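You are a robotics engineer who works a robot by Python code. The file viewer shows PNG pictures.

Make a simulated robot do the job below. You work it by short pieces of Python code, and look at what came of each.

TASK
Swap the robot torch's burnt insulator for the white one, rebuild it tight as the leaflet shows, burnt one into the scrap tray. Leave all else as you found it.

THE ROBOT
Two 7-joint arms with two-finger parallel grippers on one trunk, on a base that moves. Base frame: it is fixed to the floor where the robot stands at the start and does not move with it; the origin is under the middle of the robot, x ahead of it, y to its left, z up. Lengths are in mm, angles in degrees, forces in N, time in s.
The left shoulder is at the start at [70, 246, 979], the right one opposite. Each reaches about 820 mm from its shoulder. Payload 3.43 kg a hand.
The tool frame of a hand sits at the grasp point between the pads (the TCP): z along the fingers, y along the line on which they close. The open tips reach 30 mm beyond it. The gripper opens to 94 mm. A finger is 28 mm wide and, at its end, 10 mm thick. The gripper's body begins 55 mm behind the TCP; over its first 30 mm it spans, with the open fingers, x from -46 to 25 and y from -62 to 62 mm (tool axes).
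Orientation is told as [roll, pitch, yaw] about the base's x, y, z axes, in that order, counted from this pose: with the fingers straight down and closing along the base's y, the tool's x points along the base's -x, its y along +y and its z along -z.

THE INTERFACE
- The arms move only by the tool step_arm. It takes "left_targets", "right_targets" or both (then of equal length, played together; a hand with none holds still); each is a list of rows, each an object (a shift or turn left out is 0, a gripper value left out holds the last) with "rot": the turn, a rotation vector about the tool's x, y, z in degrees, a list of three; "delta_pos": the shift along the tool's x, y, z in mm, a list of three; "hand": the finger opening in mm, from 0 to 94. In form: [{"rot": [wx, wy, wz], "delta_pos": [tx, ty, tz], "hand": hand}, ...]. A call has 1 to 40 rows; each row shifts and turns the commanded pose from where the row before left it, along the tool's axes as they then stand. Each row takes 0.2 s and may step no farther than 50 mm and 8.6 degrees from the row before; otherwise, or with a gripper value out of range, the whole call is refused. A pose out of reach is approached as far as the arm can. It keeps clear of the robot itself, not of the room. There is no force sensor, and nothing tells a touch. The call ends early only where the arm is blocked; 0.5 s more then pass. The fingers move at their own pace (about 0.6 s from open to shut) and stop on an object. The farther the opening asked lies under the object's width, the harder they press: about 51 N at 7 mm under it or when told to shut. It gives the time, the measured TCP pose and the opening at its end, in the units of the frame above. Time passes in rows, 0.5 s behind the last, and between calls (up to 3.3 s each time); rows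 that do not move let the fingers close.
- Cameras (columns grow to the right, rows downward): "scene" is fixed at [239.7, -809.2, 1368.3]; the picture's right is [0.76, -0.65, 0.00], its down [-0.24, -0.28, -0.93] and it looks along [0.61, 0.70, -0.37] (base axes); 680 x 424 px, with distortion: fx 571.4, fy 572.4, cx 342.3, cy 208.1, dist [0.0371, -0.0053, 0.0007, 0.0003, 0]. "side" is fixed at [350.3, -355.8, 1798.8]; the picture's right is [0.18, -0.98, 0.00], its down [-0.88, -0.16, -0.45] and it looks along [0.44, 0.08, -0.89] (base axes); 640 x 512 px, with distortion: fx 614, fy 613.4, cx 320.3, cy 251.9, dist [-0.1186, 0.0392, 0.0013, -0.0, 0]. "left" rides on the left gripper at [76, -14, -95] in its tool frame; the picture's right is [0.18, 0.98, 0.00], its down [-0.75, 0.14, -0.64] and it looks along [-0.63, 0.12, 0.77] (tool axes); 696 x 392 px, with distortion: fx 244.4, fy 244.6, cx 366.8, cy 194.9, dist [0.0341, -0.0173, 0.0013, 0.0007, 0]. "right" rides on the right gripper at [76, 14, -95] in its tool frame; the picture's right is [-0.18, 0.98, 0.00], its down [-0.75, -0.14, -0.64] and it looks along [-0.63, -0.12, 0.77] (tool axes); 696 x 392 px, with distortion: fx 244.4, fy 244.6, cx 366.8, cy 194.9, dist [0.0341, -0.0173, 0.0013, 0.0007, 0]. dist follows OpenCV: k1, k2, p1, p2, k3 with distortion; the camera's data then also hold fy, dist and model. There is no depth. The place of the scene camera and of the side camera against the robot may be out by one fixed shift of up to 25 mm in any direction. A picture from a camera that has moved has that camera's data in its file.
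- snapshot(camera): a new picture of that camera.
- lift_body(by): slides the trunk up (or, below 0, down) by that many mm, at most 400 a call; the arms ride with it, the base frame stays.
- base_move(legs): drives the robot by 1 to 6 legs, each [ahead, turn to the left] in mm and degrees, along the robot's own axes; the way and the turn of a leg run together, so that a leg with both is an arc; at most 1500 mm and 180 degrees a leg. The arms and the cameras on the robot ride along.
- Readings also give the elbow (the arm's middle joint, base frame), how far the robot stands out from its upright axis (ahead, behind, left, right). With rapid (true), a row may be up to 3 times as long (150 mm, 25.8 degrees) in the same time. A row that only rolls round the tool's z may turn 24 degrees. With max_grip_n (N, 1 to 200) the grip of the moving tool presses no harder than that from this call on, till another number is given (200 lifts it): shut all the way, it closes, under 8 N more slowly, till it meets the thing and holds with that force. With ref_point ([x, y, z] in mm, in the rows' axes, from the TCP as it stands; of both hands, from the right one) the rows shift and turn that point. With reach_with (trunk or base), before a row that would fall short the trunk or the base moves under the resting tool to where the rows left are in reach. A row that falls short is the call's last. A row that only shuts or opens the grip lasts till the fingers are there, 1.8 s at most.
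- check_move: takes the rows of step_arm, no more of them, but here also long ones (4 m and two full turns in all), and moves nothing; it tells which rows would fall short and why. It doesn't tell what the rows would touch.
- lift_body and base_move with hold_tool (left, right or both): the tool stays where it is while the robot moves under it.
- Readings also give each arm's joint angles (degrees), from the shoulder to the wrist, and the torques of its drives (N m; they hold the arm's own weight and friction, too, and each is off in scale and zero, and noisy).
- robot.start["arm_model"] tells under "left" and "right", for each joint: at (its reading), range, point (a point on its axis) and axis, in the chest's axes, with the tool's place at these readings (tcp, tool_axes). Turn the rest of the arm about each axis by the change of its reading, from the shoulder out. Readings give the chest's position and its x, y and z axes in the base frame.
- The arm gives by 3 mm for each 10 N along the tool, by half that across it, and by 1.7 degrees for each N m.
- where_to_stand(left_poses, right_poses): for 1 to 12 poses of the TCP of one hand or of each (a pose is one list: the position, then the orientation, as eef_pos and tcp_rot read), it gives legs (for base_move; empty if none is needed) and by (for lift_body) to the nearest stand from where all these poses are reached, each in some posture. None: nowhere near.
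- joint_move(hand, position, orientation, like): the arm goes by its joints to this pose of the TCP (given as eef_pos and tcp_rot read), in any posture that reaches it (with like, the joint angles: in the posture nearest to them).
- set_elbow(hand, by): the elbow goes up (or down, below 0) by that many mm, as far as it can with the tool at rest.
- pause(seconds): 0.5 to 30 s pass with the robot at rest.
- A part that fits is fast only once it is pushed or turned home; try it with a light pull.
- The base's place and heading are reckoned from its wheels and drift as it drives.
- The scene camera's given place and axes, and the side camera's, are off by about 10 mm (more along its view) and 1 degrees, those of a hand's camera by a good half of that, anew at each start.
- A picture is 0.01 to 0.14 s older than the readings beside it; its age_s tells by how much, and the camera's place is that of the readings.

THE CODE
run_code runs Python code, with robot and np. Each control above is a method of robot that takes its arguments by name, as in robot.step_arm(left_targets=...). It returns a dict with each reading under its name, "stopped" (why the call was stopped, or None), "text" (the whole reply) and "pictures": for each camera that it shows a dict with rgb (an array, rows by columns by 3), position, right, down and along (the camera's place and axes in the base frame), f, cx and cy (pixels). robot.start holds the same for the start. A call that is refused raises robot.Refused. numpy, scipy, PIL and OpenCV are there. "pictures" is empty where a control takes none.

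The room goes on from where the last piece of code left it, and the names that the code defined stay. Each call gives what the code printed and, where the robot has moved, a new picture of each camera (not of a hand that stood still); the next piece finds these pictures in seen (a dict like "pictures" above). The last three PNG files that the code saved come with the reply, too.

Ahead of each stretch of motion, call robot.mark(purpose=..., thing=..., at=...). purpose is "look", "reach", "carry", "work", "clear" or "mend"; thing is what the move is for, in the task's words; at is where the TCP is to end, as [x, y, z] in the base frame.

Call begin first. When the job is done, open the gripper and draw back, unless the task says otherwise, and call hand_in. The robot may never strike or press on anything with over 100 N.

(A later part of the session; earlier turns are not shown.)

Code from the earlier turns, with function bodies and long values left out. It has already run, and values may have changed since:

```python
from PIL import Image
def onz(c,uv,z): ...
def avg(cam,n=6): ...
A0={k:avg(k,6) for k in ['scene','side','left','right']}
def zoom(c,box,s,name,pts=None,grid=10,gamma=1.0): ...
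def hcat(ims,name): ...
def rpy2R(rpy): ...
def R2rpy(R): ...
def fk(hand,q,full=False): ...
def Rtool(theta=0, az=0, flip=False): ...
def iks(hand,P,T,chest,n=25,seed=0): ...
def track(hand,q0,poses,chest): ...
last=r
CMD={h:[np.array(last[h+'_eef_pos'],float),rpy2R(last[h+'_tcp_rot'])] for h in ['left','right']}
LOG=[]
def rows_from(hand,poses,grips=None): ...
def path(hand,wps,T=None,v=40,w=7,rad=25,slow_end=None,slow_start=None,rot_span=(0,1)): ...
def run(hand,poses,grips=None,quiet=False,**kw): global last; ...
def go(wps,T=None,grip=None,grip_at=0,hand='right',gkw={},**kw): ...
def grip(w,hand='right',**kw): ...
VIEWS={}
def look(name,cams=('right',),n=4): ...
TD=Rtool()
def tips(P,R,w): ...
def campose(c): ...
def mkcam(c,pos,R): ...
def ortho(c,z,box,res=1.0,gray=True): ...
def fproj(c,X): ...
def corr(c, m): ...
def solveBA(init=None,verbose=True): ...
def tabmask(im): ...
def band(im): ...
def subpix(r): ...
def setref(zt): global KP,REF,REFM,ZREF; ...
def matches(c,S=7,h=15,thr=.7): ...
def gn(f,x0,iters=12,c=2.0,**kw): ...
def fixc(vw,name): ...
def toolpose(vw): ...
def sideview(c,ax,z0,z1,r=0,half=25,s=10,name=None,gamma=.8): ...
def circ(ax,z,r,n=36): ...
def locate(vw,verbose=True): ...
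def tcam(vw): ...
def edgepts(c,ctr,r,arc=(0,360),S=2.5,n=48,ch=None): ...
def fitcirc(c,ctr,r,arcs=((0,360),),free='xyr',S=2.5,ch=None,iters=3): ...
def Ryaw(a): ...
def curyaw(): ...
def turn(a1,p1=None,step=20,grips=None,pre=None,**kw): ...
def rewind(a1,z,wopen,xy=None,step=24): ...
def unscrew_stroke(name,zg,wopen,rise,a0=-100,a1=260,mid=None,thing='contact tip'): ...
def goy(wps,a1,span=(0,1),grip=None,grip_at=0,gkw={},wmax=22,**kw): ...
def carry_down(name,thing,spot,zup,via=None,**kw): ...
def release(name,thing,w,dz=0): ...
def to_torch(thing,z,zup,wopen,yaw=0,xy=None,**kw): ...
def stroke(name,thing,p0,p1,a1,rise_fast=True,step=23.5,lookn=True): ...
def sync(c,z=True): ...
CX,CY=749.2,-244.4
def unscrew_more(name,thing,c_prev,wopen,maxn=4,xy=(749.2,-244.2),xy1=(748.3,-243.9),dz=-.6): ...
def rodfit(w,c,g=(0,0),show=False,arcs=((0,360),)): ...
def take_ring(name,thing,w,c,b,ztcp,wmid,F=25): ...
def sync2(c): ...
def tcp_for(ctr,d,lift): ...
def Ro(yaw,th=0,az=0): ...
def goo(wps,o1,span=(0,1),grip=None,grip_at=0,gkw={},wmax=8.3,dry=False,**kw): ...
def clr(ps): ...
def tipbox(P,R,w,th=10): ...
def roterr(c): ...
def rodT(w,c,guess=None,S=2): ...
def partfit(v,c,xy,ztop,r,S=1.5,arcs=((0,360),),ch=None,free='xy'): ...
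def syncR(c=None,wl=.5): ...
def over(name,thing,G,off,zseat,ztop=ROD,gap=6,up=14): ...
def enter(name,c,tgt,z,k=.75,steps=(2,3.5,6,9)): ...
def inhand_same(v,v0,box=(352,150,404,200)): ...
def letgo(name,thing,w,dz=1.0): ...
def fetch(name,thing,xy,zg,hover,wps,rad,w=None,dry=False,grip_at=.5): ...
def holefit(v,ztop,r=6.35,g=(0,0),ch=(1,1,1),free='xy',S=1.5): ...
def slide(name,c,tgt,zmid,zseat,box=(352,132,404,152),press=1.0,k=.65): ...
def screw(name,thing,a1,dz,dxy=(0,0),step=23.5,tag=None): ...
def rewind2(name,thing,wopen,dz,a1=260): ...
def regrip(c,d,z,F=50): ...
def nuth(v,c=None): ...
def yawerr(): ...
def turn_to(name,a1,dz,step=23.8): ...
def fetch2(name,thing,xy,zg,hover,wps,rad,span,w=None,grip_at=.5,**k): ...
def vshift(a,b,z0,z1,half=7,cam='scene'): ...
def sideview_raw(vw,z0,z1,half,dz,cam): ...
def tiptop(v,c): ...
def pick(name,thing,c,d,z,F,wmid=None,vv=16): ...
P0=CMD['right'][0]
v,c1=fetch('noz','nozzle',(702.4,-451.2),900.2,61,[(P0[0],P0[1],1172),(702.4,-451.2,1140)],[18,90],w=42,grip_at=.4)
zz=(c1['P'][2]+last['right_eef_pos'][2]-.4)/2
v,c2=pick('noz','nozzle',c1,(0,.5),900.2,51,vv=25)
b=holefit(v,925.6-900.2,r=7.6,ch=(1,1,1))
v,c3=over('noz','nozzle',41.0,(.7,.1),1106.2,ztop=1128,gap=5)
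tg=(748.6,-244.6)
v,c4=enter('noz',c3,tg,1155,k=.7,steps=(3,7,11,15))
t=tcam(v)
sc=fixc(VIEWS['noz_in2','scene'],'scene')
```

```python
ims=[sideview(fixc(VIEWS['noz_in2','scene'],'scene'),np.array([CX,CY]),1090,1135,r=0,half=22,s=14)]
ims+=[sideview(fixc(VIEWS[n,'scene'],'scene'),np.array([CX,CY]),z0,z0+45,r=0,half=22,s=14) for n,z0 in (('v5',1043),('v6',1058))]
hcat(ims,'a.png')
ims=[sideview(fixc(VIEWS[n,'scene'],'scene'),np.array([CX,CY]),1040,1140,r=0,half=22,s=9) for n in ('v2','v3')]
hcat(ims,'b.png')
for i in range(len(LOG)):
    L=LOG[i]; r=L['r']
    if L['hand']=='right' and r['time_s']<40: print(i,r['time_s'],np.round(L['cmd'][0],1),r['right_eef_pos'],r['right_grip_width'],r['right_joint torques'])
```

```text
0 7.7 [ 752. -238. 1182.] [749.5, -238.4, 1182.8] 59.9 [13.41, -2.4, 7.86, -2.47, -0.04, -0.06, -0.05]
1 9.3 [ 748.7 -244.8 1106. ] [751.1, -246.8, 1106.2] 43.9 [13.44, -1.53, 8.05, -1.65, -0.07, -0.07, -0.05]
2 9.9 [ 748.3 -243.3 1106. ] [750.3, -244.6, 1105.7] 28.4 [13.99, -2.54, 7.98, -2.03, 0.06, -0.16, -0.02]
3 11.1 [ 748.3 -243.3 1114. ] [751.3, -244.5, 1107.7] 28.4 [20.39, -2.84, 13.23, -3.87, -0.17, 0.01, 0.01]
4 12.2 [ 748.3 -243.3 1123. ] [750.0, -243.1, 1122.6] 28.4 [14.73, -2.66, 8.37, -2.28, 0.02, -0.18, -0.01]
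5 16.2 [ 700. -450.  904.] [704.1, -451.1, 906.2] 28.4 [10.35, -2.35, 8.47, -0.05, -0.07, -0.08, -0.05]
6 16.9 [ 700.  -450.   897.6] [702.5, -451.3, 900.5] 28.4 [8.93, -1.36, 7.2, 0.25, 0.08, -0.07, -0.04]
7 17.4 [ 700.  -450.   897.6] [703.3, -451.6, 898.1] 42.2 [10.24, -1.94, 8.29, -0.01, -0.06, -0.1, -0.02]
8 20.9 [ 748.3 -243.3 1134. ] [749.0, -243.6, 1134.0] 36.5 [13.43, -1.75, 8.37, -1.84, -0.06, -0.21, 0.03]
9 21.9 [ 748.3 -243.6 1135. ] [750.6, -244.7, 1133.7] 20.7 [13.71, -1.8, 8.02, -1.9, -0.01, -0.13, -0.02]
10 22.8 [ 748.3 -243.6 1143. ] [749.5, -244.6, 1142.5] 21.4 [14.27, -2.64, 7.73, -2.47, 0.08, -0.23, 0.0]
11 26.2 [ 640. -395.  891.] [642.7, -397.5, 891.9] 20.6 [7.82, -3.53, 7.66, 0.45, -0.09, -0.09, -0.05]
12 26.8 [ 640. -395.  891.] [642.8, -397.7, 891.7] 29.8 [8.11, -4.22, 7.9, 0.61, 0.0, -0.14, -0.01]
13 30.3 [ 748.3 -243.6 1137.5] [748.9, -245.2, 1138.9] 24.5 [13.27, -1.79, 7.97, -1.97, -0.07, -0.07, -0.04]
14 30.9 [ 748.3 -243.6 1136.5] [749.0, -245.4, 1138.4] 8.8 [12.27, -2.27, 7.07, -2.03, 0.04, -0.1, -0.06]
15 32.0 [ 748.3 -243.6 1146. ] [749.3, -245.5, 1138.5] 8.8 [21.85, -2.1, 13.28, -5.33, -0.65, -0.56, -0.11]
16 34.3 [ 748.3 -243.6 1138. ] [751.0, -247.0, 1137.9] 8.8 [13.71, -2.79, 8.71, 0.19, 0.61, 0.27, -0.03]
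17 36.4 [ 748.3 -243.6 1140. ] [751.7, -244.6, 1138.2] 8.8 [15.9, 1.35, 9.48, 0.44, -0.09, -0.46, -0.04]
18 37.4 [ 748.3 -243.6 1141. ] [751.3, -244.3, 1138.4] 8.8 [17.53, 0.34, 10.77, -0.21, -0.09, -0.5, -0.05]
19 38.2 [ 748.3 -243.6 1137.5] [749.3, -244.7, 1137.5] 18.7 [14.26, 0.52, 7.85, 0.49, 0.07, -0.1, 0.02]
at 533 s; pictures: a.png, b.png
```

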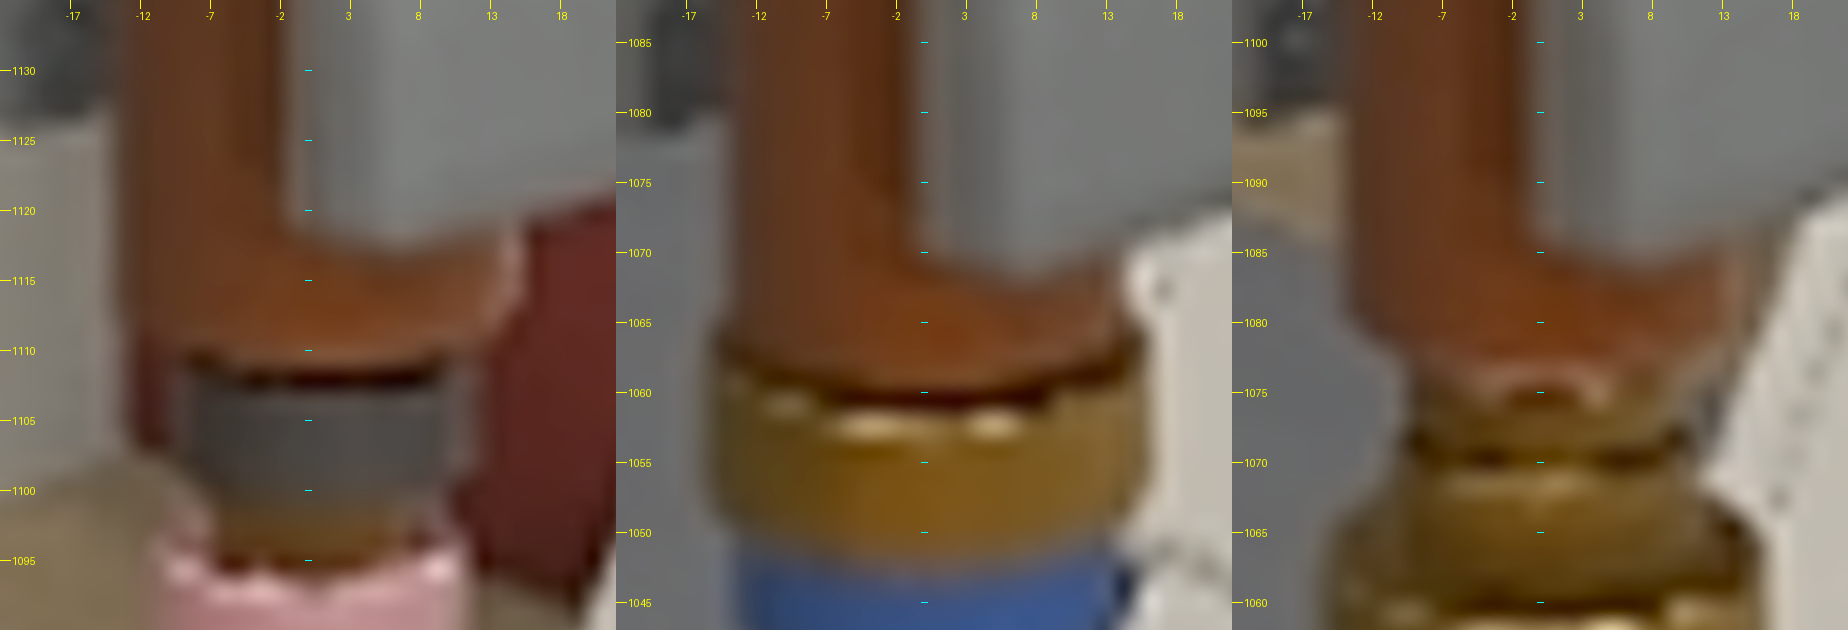

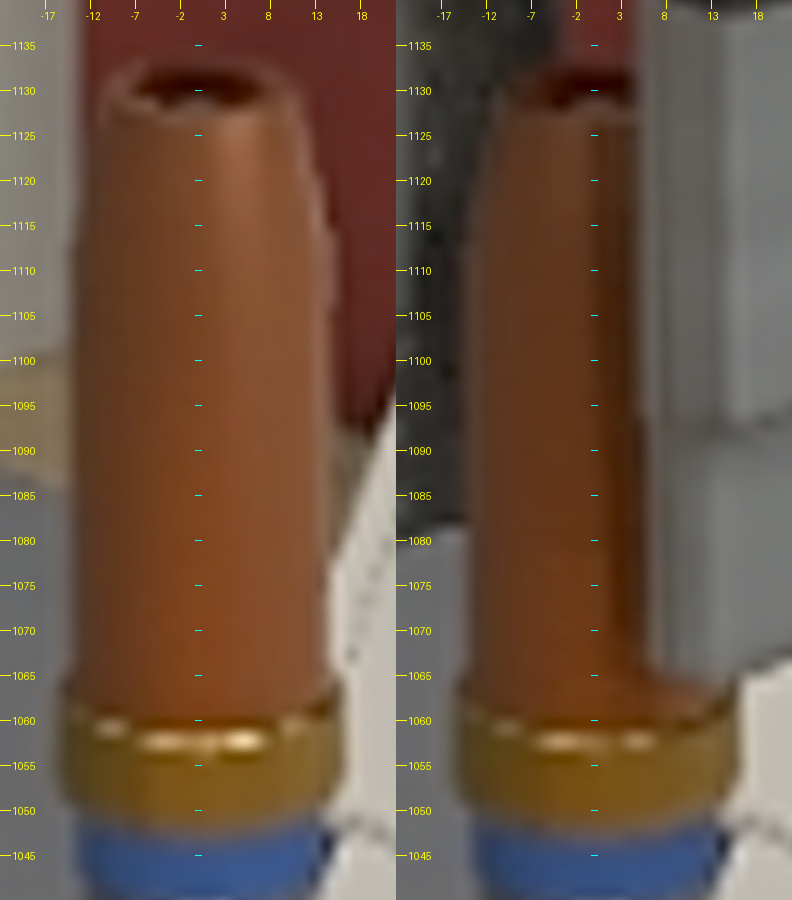

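```python
sync(c4); syncR(c4); P0=CMD['right'][0].copy(); p=P0[:2]+[-.6,-.9]
run('right',[(np.r_[p,zz],TD) for zz in (1154,1153,1151.5,1149.5,1147.5)])
v=look('noz_m1'); c5=locate(v); lag=c5['P'][2]-1147.5; print('lag',lag,inhand_same(v,VIEWS['noz_in2','right'],(358,208,406,246)))
tg=np.array([748.25,-244.45])
if lag<1.8:
    sync(c5); P0=CMD['right'][0].copy(); p=P0[:2]+.6*(tg-P0[:2])
    run('right',[(np.r_[p,zz],TD) for zz in (1145,1142,1139,1136.5,1134,1131)])
    v=look('noz_m2',('right','scene')); c5=locate(v); lag=c5['P'][2]-1131; print('lag',lag,inhand_same(v,VIEWS['noz_in2','right'],(358,208,406,246)))
    sideview(fixc(VIEWS['noz_m2','scene'],'scene'),np.array([CX,CY]),1050,1110,r=0,half=22,s=12,name='a.png')
```

```text
sync [-0.36  0.37 -0.49]
syncR [-0.13  0.29  0.  ]
t=534.3 n=5 cmd [ 748.55 -244.44 1147.5 ] err [ 1.85 -1.36  0.4 ] rot [-0.3  0.3  0. ] w 28.5 q [158. -11.  -9.  90.  38. -82.  14.] chest z 1178.4 tau [12.57, 1.24, -2.68, -6.68, -0.06, -0.08, -0.05]
locate n 40 rms 0.22 P [ 748.71 -245.6  1147.95] rpy [0.05 0.27 0.02] | camdata [ 748.86 -246.22 1148.76] [0.05 0.17 0.15] | meas [ 750.4 -245.8 1147.9] | cmd [ 748.55 -244.44 1147.5 ]
lag 0.44986953389206974 (np.int64(0), np.int64(0), 0.97)
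sync [ 0.16 -1.16  0.45]
t=535.8 n=6 cmd [ 748.43 -244.91 1131.  ] err [ 1.17 -0.89  0.4 ] rot [-0.3  0.3  0. ] w 28.5 q [157. -11.  -9.  92.  38. -79.  12.] chest z 1178.4 tau [12.67, 1.23, -2.72, -6.6, -0.07, -0.09, -0.04]
locate n 40 rms 0.19 P [ 748.12 -244.46 1131.66] rpy [0.03 0.33 0.03] | camdata [ 747.75 -245.02 1131.02] [0.03 0.28 0.1 ] | meas [ 749.6 -245.8 1131.4] | cmd [ 748.43 -244.91 1131.  ]
lag 0.6588844287134634 (np.int64(0), np.int64(0), 0.97)
at 536 s; pictures: scene, right, side, a.png
```

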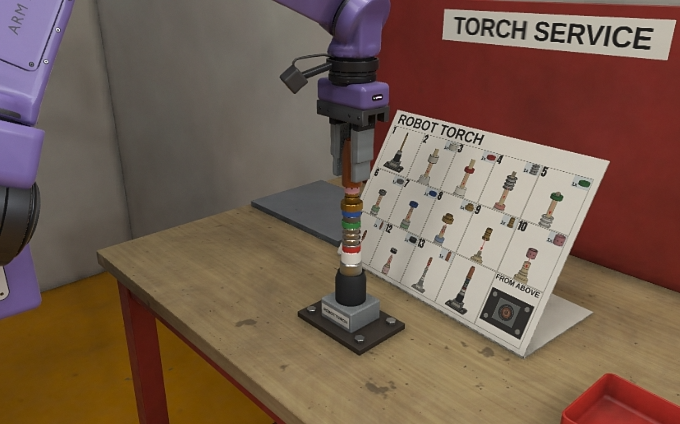

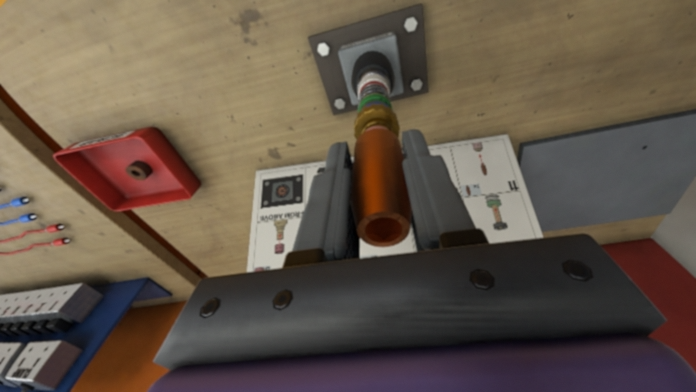

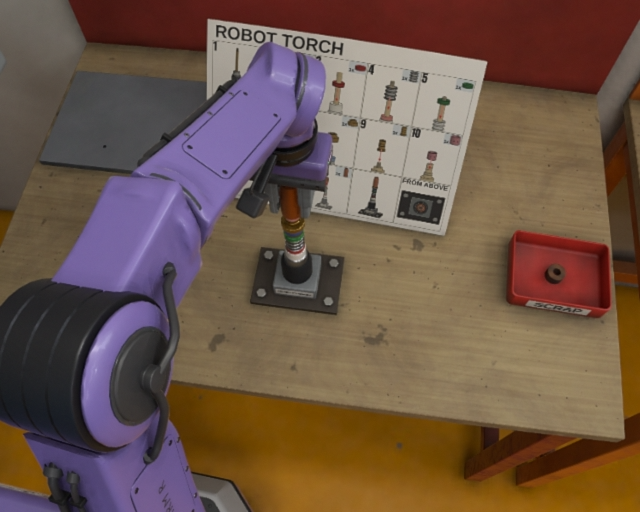

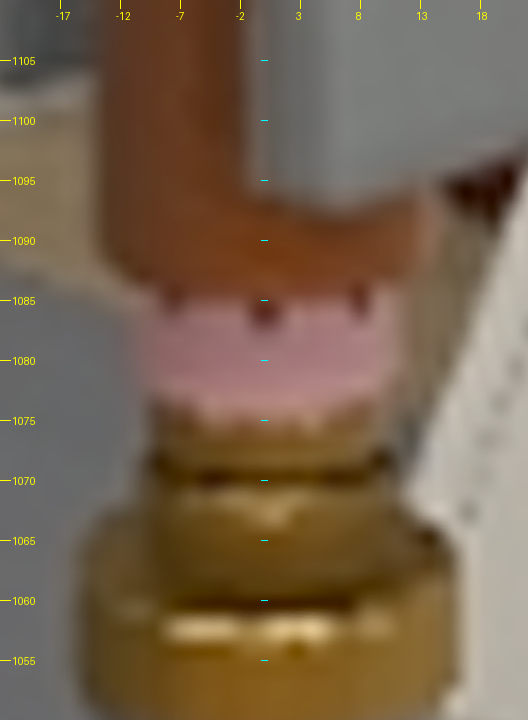

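```python
sync(c5); P0=CMD['right'][0].copy(); p=P0[:2]+[.1,0]
robot.mark(purpose='work',thing='nozzle',at=[float(p[0]),float(p[1]),1106.])
run('right',[(np.r_[p,zz],TD) for zz in (1127,1122,1117,1113,1109.5,1106,1103,1101)])
v=look('noz_p1',('right','scene'),n=8); c6=locate(v); print('lag',c6['P'][2]-1101,inhand_same(v,VIEWS['noz_in2','right'],(358,208,406,246)))
hcat([sideview(fixc(VIEWS[n,'scene'],'scene'),np.array([CX,CY]),1040,1090,r=0,half=22,s=14) for n in ('noz_p1','v3')],'a.png')
```

```text
sync [-0.31  0.45  0.66]
t=538.1 n=8 cmd [ 748.22 -244.46 1101.  ] err [ 1.48 -0.64  4.8 ] rot [-0.4 -0.4 -0. ] w 28.5 q [155. -12. -10.  94.  38. -74.   9.] chest z 1178.4 tau [7.52, 2.0, -1.5, -3.19, 0.08, -0.05, -0.03]
locate n 36 rms 0.19 P [ 747.85 -244.23 1106.25] rpy [-0.15 -0.32 -0.01] | camdata [ 746.92 -244.74 1105.74] [-0.11 -0.31  0.03] | meas [ 749.7 -245.1 1105.8] | cmd [ 748.22 -244.46 1101.  ]
lag 5.248875125091217 (np.int64(0), np.int64(0), 0.95)
at 538 s; pictures: scene, right, side, a.png
```

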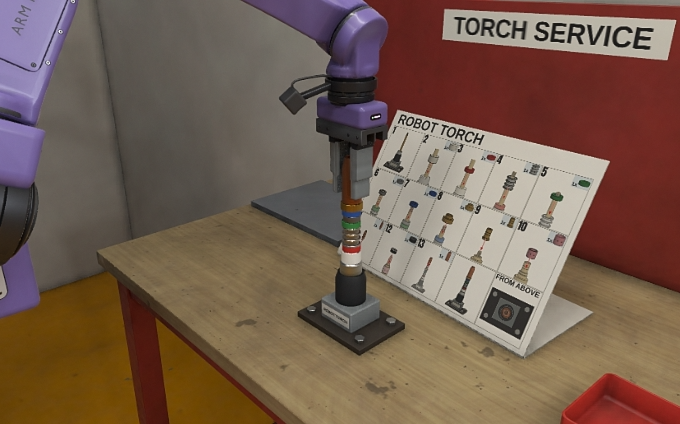

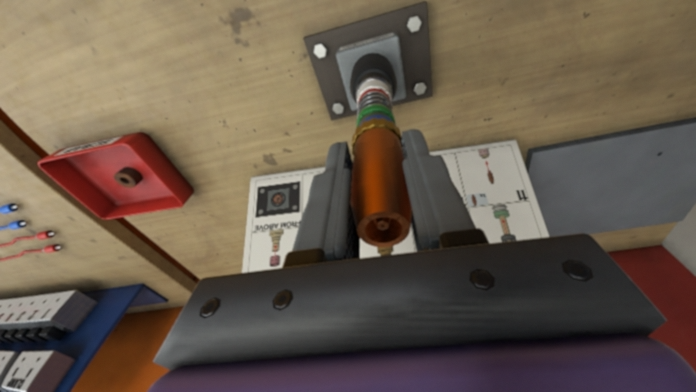

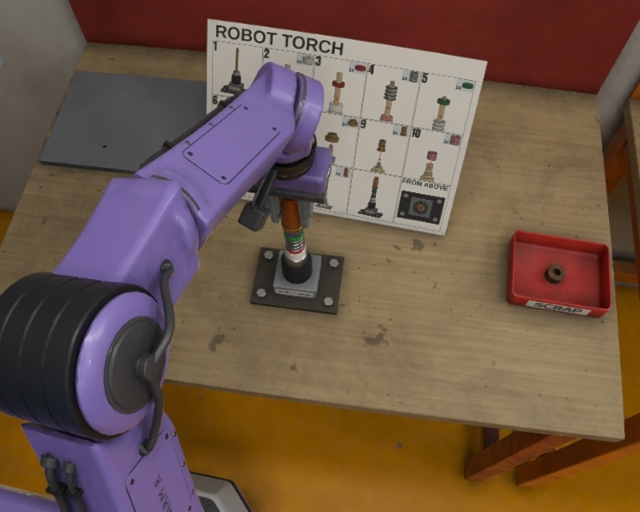

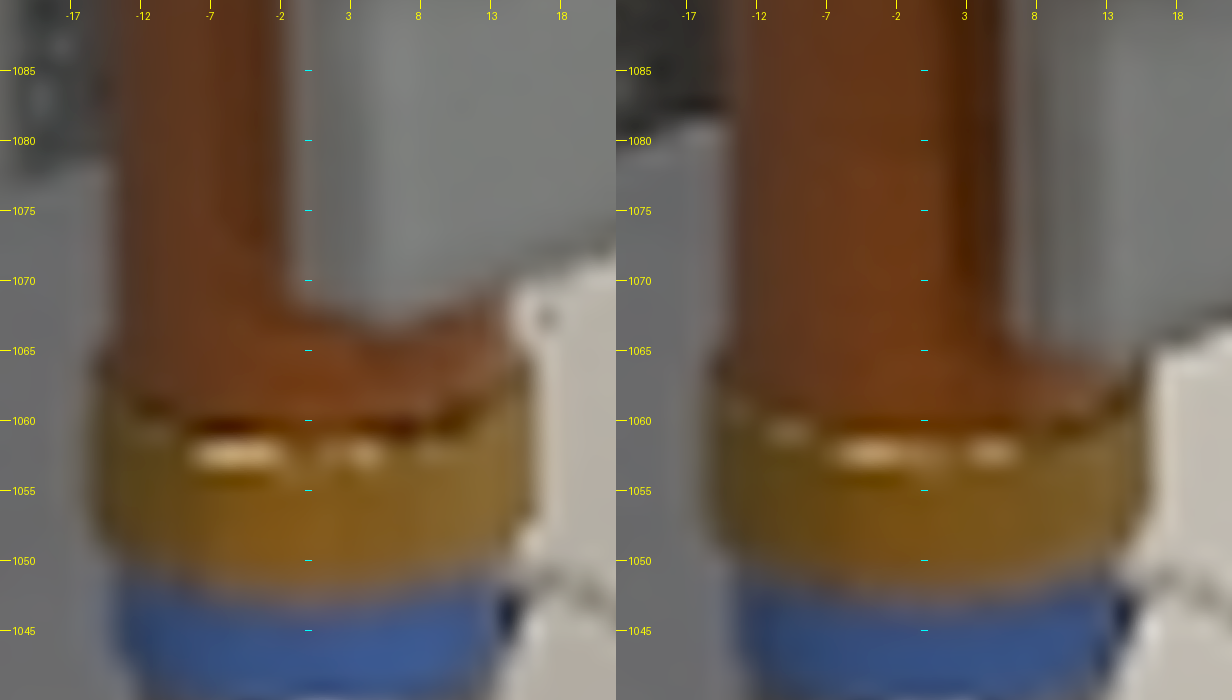

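```python
p=CMD['right'][0][:2].copy()
run('right',[(np.r_[p,zz],TD) for zz in (1098,1095.5,1093.5,1093.5)])
v=look('noz_p2',('right','scene'),n=8); c6=locate(v); print('lag',c6['P'][2]-1093.5,inhand_same(v,VIEWS['noz_in2','right'],(358,208,406,246)))
run('right',[(np.r_[p,zz],TD) for zz in (1099,1104,1107.5,1109.8)])
v=look('noz_p3',('right','scene'),n=8); c7=locate(v); print('lag',c7['P'][2]-1109.8,inhand_same(v,VIEWS['noz_in2','right'],(358,208,406,246)))
hcat([sideview(fixc(VIEWS[n,'scene'],'scene'),np.array([CX,CY]),1040,1090,r=0,half=22,s=14) for n in ('noz_p2','noz_p3','v3')],'a.png')
```

```text
t=538.9 n=4 cmd [ 748.22 -244.46 1093.5 ] err [ 1.38 -0.54 11.9 ] rot [-0.4 -0.5 -0. ] w 28.5 q [155. -10.  -8.  94.  34. -73.  11.] chest z 1177.1 tau [2.23, 1.54, 0.59, 1.15, 0.16, -0.16, 0.02]
locate n 35 rms 0.13 P [ 747.73 -244.03 1105.64] rpy [-0.2  -0.45 -0.04] | camdata [ 747.73 -245.22 1105.67] [-0.1  -0.56  0.04] | meas [ 749.6 -245.  1105.4] | cmd [ 748.22 -244.46 1093.5 ]
lag 12.138193413636372 (np.int64(0), np.int64(0), 0.95)
t=540.1 n=4 cmd [ 748.22 -244.46 1109.8 ] err [ 1.88 -0.74 -4.3 ] rot [-0.1  0.1  0. ] w 28.5 q [155. -10.  -7.  94.  34. -74.  12.] chest z 1176.4 tau [16.57, 2.1, -3.35, -10.01, -0.07, 0.04, 0.01]
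locate n 36 rms 0.14 P [ 748.3  -244.39 1105.74] rpy [ 0.01  0.18 -0.  ] | camdata [ 747.68 -245.8  1106.21] [ 0.07  0.13 -0.01] | meas [ 750.1 -245.2 1105.5] | cmd [ 748.22 -244.46 1109.8 ]
lag -4.06228389837338 (np.int64(0), np.int64(0), 0.95)
at 540 s; pictures: scene, side, a.png
```

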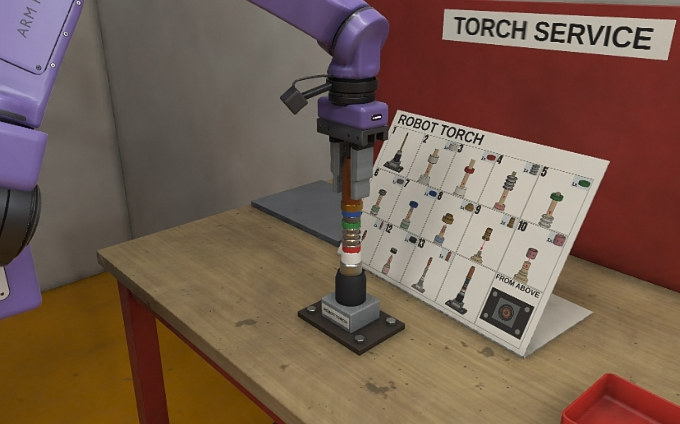

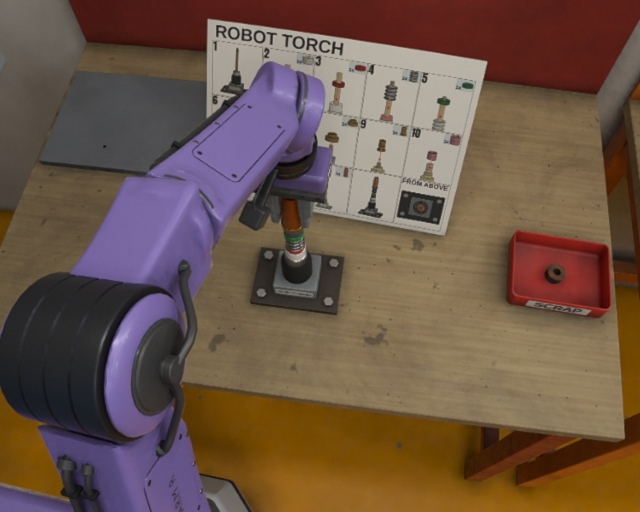

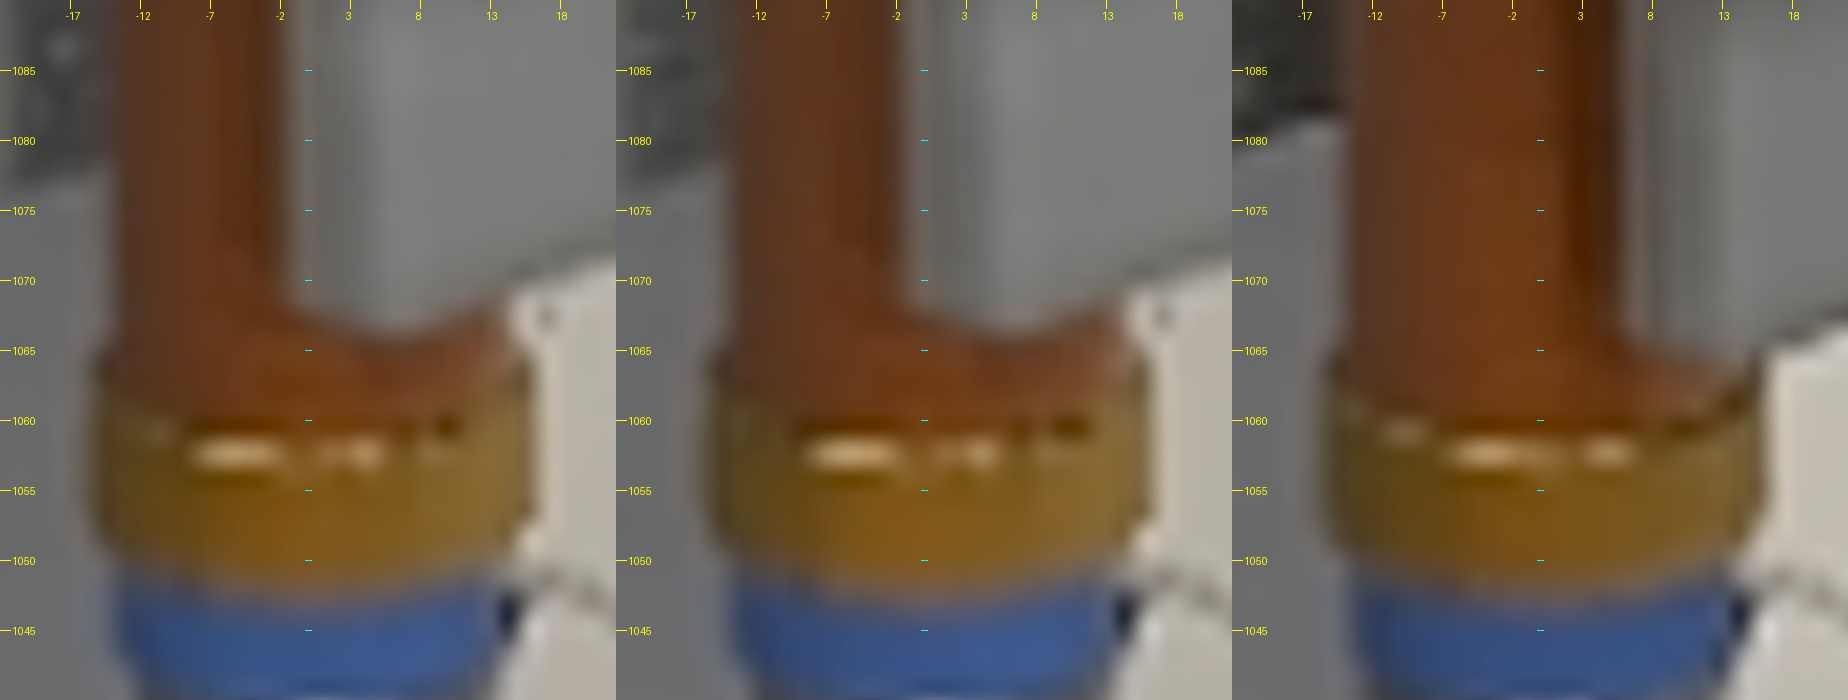

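```python
robot.mark(purpose='clear',thing='nozzle',at=[650,-340,1230])
q=np.r_[p,1105.8]
run('right',[(q,TD)]*4,[None,60,None,None])
assert last['right_grip_width']>50
ps=path('right',[(p[0],p[1],1200),(650,-340,1230)],rad=30,v=40,slow_start=(12,10))
print(robot.check_move(right_targets=rows_from('right',ps,None))['text'])
run('right',ps)
v=look('end',('right','scene','side'),n=12)
print('nozzle height vs start',vshift(VIEWS['end','scene'],VIEWS['v2','scene'],1120,1136,half=13))
hcat([sideview(fixc(VIEWS[n,'scene'],'scene'),np.array([CX,CY]),940,1140,r=0,half=30,s=6) for n in ('end','v2')],'a.png')
Image.fromarray(np.hstack([A0['side']['rgb'],VIEWS['end','side']['rgb']])).save('b.png')
Image.fromarray(np.hstack([A0['scene']['rgb'],VIEWS['end','scene']['rgb']])).save('c.png')
```

```text
t=541.2 n=4 cmd [ 748.22 -244.46 1105.8 ] err [ 1.68 -0.14 -0.1 ] rot [-0.1  0.   0. ] w 60.5 q [155. -10.  -7.  94.  34. -74.  12.] chest z 1178.6 tau [13.2, 1.09, -2.32, -6.33, 0.0, -0.15, -0.01]
every row is in reach
t=545.3 n=9 cmd [ 650. -340. 1230.] err [ 1.4  1.5 -0.9] rot [-0.1 -0.2 -0. ] w 60.5 q [ 154.   63.   54.  102.   -9. -137.   86.] chest z 1178.2 tau [9.39, -7.01, 6.76, -2.83, 0.05, -0.19, 0.03]
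nozzle height vs start [0.98 0.  ]
at 545 s; pictures: scene, right, side, a.png, b.png, c.png
```

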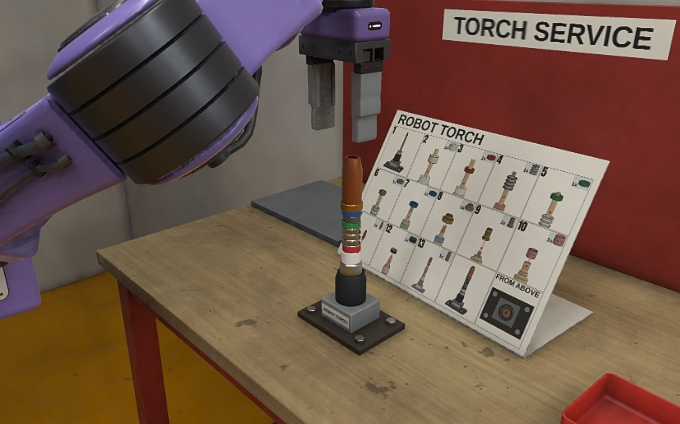

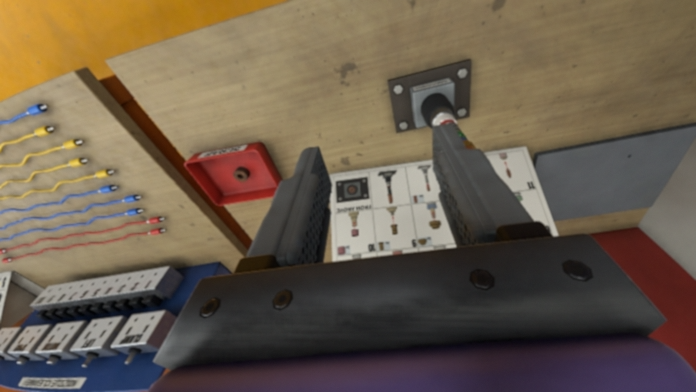

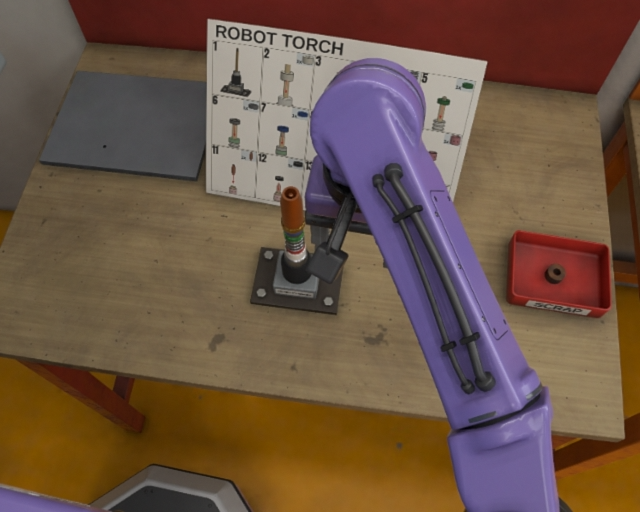

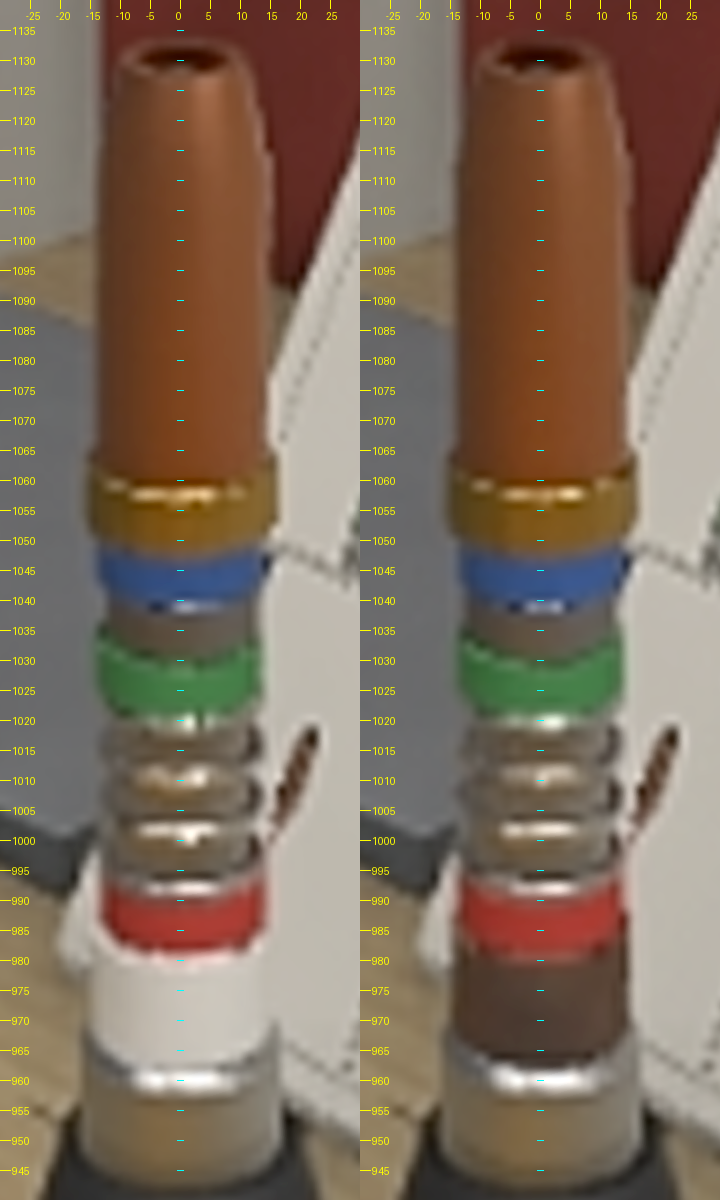

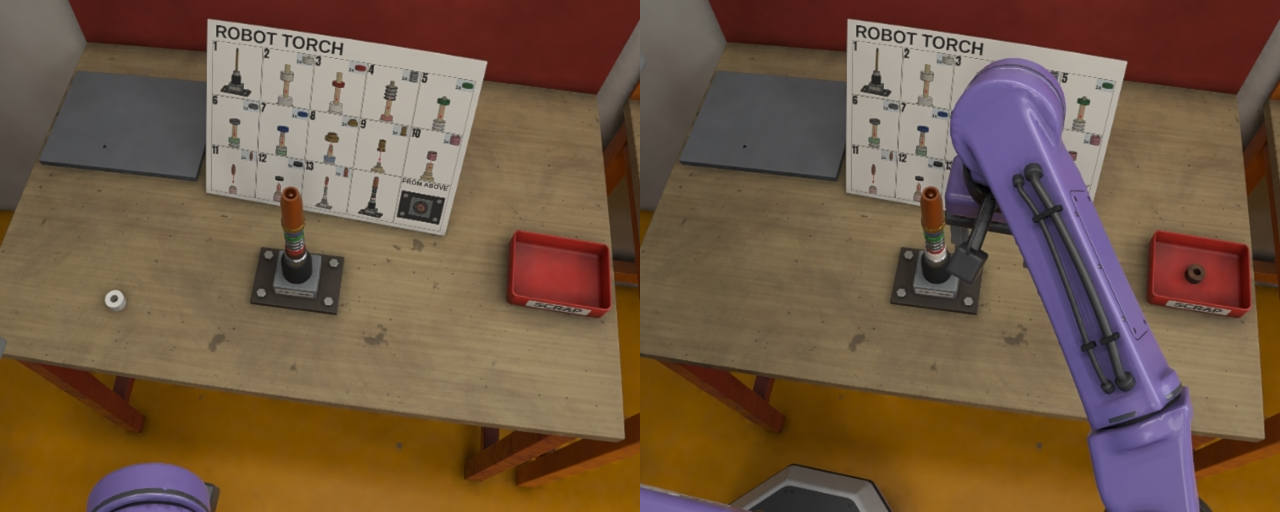

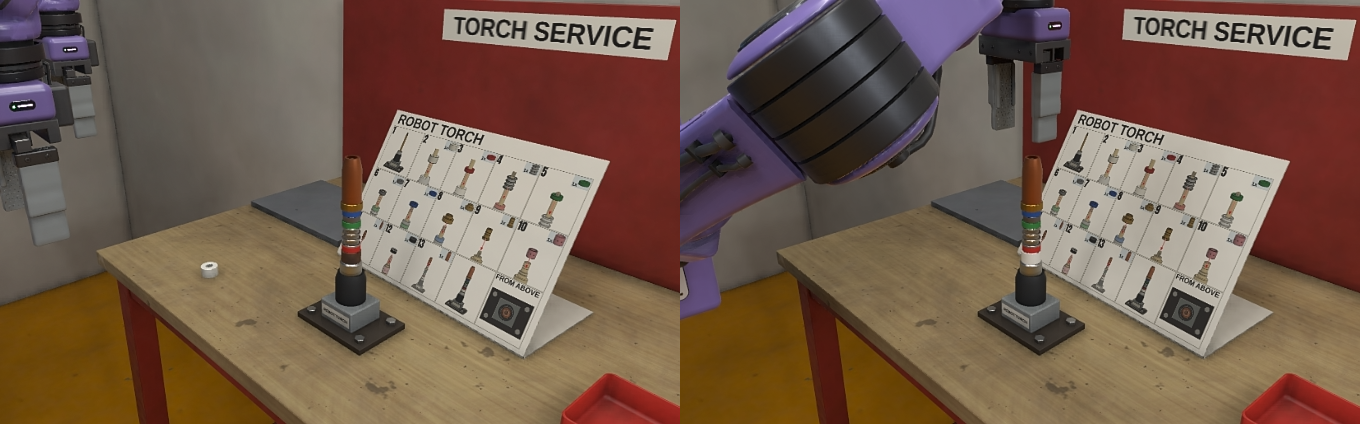

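Request:
hand_in()

```text
Handed in.
```

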